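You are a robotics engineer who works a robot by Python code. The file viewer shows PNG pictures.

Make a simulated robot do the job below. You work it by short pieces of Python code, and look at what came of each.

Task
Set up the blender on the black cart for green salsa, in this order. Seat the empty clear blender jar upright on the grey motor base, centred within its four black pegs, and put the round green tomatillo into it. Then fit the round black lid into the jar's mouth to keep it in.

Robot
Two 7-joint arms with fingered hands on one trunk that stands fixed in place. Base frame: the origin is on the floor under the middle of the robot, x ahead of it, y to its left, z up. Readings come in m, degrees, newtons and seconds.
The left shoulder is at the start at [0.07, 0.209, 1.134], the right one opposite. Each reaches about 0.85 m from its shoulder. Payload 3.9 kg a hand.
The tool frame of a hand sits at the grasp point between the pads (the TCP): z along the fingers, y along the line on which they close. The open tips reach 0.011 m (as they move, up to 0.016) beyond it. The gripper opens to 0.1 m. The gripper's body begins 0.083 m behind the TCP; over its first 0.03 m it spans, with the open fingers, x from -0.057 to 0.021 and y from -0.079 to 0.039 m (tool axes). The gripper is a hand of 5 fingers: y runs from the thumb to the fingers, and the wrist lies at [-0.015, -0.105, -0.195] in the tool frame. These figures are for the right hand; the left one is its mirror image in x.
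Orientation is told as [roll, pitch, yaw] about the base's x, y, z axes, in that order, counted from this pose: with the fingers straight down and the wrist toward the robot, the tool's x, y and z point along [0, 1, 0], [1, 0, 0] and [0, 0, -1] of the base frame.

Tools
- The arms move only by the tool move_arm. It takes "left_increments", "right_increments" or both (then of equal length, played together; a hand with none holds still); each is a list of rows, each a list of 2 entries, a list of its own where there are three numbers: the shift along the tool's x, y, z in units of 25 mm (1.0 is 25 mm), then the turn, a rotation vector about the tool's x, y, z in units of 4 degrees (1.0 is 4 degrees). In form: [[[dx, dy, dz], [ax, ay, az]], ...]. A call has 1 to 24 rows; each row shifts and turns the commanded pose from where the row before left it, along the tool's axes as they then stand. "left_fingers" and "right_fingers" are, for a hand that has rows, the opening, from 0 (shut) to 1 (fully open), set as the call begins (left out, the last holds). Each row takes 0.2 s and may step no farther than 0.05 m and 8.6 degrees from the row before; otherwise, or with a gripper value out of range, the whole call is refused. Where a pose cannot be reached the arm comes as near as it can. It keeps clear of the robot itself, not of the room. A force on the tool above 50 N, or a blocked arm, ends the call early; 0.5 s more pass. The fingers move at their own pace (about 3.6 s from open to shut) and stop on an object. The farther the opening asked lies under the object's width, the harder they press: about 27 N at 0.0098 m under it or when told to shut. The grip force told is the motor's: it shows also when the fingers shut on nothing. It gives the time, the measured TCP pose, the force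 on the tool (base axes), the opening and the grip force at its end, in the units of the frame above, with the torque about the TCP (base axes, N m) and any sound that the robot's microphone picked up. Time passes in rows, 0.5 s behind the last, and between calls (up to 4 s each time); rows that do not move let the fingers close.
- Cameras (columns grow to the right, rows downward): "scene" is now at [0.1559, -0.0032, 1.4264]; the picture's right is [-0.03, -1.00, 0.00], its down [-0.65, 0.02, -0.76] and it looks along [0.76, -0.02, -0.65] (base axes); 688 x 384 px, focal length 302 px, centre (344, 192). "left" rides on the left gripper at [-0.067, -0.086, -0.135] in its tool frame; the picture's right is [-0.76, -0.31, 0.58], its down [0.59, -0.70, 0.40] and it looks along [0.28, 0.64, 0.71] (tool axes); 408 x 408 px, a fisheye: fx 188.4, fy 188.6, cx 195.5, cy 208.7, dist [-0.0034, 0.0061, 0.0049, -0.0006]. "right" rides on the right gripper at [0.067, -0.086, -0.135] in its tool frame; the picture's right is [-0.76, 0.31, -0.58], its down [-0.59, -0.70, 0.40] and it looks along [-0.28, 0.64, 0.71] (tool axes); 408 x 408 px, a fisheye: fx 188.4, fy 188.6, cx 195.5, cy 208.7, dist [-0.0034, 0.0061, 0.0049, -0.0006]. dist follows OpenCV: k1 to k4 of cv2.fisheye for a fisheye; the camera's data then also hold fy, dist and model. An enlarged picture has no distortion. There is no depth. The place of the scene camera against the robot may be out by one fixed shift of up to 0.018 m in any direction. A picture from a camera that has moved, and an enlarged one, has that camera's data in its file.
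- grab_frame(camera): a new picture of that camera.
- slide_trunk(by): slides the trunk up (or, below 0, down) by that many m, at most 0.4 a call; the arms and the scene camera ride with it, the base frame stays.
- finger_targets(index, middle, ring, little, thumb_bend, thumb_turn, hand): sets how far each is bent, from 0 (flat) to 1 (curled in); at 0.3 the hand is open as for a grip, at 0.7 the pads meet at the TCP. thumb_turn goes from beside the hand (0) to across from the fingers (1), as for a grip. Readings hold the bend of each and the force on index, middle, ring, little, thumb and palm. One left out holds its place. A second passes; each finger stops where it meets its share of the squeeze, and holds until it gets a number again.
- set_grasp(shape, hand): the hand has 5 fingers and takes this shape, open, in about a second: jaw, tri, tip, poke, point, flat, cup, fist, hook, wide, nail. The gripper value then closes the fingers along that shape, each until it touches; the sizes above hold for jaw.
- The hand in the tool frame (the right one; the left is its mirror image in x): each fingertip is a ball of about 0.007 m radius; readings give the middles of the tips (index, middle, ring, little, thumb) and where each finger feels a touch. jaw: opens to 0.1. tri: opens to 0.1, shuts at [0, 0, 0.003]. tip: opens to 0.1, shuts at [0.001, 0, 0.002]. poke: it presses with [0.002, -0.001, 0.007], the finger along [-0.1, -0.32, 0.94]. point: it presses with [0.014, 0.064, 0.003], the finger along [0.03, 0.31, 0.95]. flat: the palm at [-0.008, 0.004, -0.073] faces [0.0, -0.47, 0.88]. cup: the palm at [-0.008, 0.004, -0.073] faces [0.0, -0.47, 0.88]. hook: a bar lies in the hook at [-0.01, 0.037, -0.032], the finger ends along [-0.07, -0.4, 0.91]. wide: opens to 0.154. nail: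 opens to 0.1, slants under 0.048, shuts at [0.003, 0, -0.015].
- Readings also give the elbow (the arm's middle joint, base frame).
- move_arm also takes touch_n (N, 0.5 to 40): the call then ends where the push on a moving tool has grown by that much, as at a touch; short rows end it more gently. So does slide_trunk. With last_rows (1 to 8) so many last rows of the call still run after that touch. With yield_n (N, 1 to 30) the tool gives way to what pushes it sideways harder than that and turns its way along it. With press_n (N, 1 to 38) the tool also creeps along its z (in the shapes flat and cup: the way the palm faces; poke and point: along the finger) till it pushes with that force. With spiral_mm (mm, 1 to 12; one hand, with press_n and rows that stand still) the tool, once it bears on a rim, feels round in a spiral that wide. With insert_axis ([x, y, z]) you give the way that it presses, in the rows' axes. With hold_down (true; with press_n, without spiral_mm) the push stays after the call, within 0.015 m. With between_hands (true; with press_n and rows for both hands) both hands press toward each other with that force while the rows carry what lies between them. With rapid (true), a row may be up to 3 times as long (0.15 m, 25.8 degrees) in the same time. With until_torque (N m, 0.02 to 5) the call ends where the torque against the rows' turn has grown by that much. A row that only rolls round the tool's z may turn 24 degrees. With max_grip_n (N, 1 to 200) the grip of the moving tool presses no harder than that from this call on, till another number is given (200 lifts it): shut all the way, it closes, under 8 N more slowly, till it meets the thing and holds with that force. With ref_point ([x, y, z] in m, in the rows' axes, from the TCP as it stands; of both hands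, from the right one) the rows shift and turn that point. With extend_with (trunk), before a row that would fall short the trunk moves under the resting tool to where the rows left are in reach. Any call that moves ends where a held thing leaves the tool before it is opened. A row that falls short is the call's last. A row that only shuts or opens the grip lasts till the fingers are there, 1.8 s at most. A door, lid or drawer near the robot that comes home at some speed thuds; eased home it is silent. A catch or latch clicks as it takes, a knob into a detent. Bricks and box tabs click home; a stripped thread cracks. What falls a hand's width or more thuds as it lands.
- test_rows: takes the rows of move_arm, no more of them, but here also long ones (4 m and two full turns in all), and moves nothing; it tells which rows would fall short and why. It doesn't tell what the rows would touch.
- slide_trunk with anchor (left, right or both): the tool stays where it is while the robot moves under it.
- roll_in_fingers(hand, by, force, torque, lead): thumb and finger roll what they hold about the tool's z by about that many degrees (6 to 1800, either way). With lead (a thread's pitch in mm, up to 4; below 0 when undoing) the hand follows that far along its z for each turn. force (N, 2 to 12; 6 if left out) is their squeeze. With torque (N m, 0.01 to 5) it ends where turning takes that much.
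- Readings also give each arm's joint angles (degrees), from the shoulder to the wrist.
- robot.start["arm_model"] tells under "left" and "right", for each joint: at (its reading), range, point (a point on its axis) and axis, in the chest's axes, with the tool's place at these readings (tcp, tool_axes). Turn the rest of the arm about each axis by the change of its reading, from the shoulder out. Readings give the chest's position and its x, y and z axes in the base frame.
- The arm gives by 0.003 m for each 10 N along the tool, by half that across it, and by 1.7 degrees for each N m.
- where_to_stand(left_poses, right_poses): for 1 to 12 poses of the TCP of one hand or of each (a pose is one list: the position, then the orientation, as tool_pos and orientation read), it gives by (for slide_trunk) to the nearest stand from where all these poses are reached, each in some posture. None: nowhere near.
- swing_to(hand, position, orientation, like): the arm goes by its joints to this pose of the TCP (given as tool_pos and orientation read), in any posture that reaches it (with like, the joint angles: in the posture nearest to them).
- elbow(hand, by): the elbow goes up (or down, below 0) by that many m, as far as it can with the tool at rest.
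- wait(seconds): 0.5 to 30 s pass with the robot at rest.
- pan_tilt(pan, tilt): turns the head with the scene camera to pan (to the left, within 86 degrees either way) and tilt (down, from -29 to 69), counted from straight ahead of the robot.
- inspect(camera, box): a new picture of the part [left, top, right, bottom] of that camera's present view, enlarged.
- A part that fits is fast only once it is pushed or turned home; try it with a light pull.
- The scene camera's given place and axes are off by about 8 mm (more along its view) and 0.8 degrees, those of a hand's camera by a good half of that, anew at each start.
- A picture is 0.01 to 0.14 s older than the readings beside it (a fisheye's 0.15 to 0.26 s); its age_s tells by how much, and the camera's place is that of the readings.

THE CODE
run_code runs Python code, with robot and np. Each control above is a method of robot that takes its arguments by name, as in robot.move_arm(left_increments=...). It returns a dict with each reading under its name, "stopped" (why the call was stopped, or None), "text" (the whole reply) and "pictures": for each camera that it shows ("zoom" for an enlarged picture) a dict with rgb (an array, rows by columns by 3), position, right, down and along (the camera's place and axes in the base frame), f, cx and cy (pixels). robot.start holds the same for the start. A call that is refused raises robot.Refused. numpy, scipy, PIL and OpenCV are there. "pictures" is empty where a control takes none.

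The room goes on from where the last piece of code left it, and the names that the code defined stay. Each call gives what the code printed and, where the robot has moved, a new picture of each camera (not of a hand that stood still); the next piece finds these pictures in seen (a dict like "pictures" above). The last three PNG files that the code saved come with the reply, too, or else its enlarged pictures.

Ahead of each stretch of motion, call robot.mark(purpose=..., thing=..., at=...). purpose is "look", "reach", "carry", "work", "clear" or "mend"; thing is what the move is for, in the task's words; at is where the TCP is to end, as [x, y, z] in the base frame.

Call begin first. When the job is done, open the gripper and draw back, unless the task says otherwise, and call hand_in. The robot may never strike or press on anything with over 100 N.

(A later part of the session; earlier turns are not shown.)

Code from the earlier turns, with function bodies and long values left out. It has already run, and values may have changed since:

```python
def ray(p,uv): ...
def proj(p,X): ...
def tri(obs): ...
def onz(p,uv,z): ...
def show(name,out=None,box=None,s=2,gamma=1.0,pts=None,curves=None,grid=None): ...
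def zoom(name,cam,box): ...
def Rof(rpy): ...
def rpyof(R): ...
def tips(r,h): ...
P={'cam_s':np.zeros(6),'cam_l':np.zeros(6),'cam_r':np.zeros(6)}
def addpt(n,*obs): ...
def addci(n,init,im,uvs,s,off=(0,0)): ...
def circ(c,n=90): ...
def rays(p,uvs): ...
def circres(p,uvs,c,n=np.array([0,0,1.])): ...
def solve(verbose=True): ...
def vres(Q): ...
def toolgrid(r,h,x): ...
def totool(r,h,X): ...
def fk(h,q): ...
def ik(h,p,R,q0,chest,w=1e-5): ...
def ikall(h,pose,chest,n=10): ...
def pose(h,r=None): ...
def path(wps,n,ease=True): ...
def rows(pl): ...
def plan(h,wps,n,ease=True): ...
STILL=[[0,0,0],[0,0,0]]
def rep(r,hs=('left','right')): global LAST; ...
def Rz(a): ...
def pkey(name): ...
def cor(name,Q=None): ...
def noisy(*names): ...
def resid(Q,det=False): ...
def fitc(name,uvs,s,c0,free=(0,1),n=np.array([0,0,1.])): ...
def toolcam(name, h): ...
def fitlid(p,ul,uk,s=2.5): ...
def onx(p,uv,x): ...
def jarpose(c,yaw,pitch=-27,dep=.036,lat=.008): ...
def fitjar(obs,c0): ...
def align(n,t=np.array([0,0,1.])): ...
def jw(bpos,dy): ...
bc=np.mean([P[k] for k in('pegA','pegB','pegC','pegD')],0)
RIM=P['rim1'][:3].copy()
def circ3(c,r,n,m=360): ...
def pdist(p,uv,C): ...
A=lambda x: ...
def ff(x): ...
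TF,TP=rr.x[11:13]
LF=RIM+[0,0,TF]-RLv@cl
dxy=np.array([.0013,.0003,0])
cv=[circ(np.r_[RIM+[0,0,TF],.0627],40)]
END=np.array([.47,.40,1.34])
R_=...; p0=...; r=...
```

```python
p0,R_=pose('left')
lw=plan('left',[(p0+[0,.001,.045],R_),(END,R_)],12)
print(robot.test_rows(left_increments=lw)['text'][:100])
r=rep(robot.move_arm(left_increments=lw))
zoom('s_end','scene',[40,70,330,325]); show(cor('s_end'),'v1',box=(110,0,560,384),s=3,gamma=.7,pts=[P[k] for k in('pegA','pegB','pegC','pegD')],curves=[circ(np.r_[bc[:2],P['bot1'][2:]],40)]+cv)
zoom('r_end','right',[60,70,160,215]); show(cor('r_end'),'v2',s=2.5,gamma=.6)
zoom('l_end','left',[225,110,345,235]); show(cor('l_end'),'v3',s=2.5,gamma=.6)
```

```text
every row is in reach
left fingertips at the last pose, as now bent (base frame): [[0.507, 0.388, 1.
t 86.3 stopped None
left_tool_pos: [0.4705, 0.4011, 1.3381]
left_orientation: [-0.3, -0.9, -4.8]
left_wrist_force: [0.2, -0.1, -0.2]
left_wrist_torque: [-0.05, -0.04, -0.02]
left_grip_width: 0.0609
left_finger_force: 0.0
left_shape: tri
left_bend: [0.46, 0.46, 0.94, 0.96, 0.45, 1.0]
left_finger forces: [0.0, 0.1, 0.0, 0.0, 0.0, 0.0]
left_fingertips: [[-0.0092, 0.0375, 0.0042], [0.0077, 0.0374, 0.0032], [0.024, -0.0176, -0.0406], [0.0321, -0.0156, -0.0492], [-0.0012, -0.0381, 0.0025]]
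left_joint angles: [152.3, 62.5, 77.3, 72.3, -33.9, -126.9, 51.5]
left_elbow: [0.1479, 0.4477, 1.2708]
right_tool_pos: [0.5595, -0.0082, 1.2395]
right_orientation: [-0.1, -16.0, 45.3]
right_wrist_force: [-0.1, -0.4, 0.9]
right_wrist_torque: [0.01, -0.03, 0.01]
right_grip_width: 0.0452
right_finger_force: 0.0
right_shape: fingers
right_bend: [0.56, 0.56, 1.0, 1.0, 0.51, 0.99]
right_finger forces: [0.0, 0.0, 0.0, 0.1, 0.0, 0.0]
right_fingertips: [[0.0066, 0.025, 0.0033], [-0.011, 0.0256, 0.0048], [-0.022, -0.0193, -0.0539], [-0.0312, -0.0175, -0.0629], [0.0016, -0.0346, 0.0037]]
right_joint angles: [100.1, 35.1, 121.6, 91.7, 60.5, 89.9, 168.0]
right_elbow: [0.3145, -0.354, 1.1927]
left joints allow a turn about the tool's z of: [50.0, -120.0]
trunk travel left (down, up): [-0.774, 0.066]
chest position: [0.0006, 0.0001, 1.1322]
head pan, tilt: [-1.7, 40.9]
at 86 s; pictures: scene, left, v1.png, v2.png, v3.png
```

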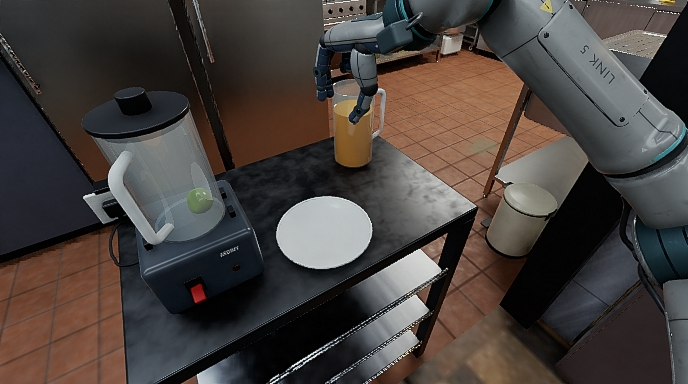

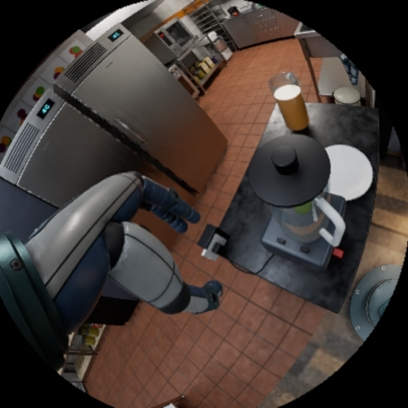

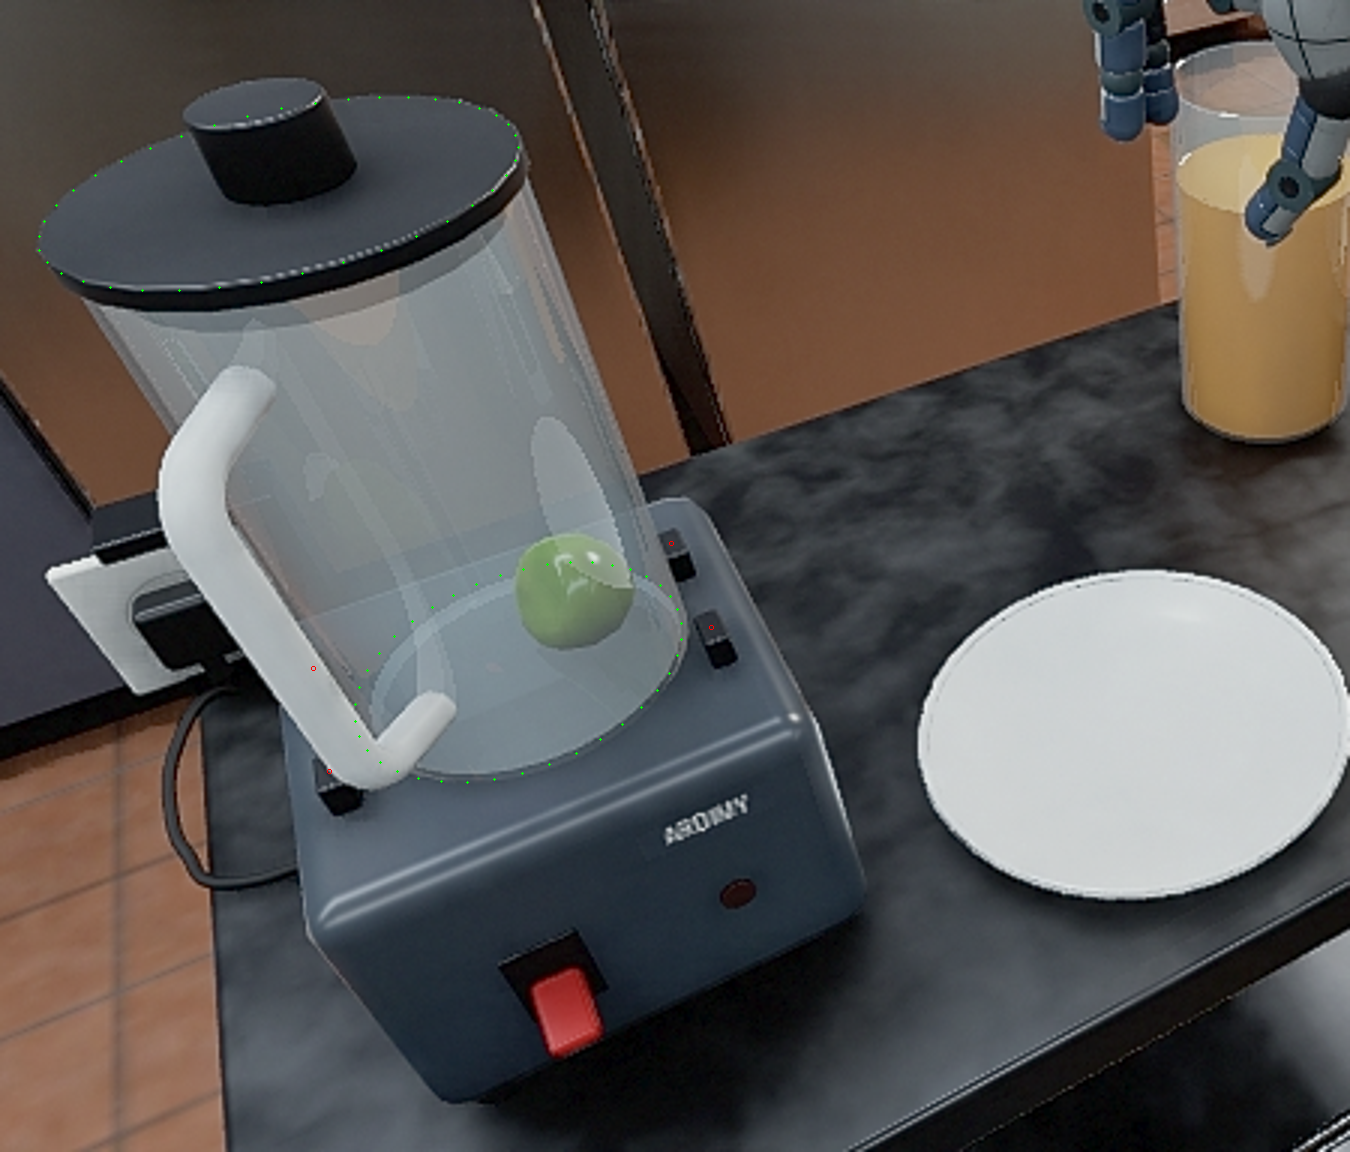

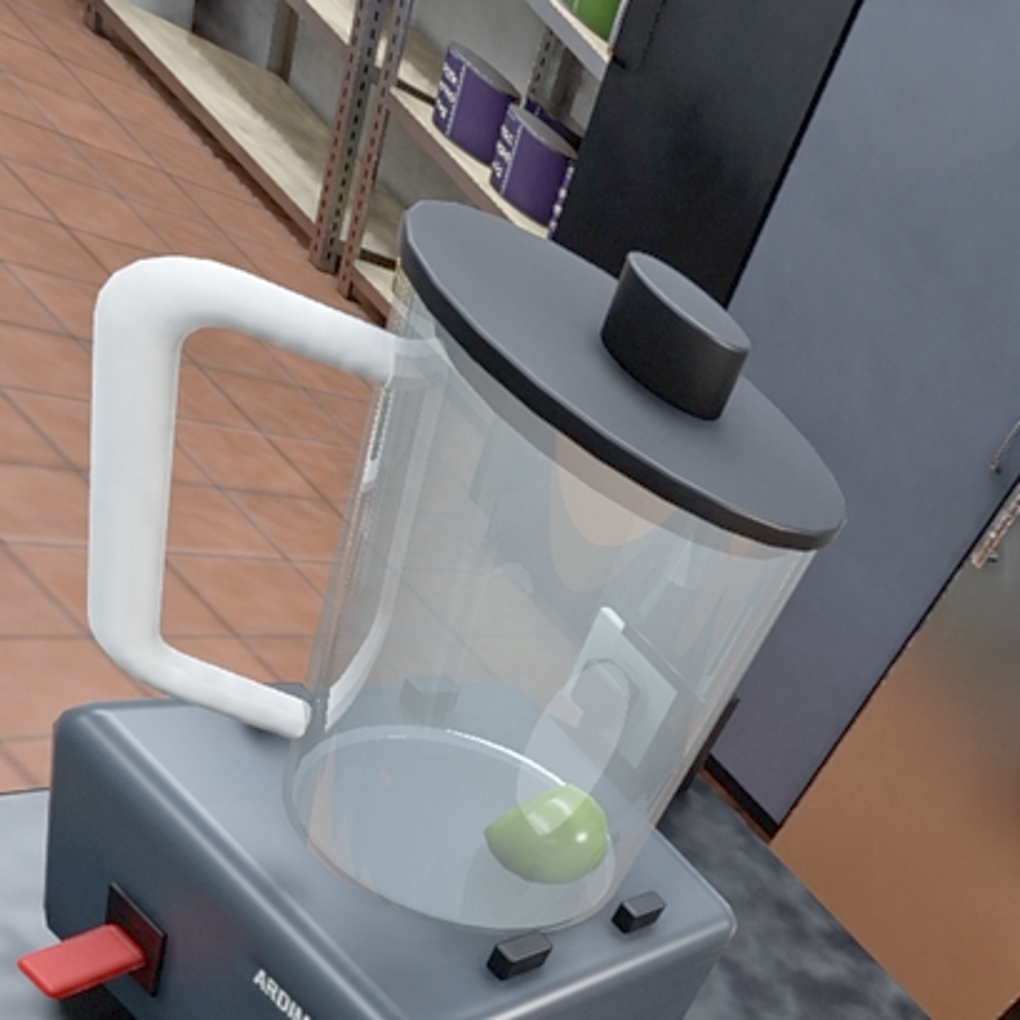

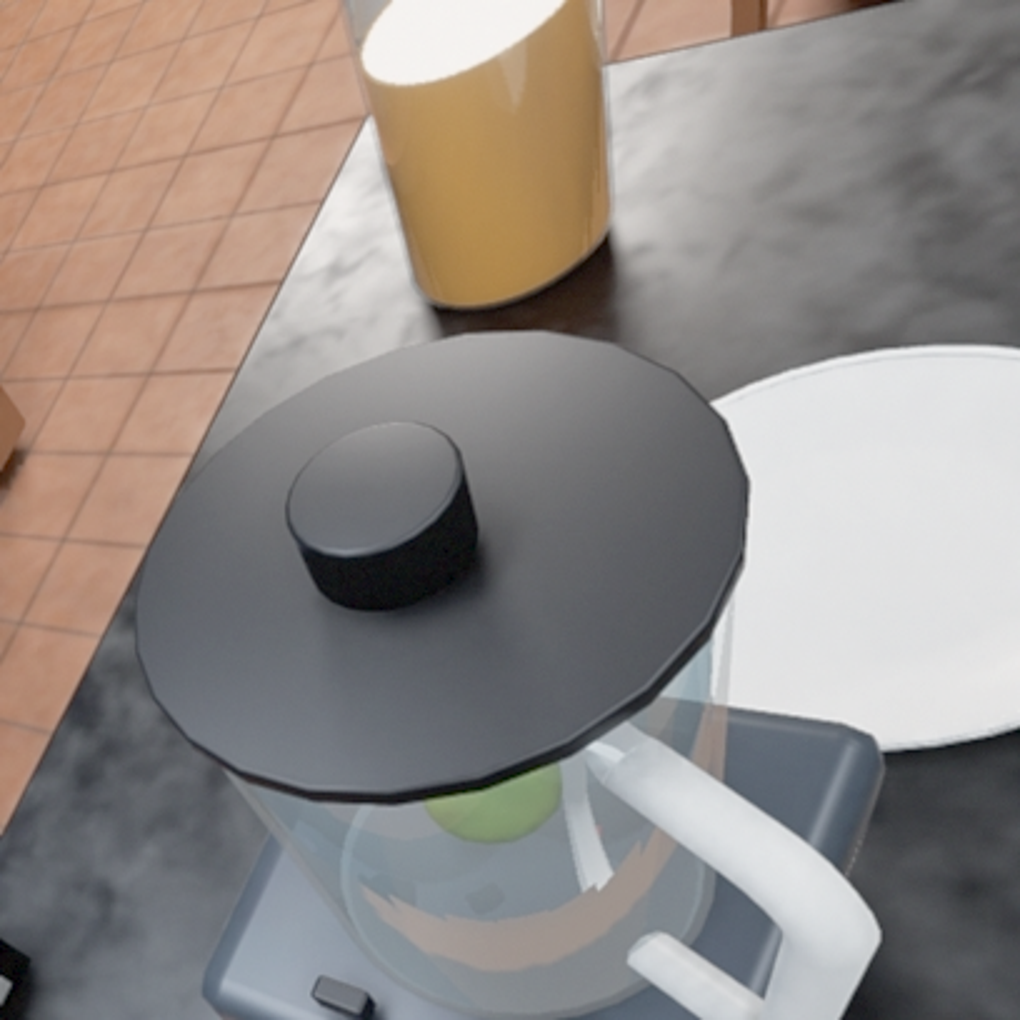

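Request:
hand_in()

```text
Handed in.
```

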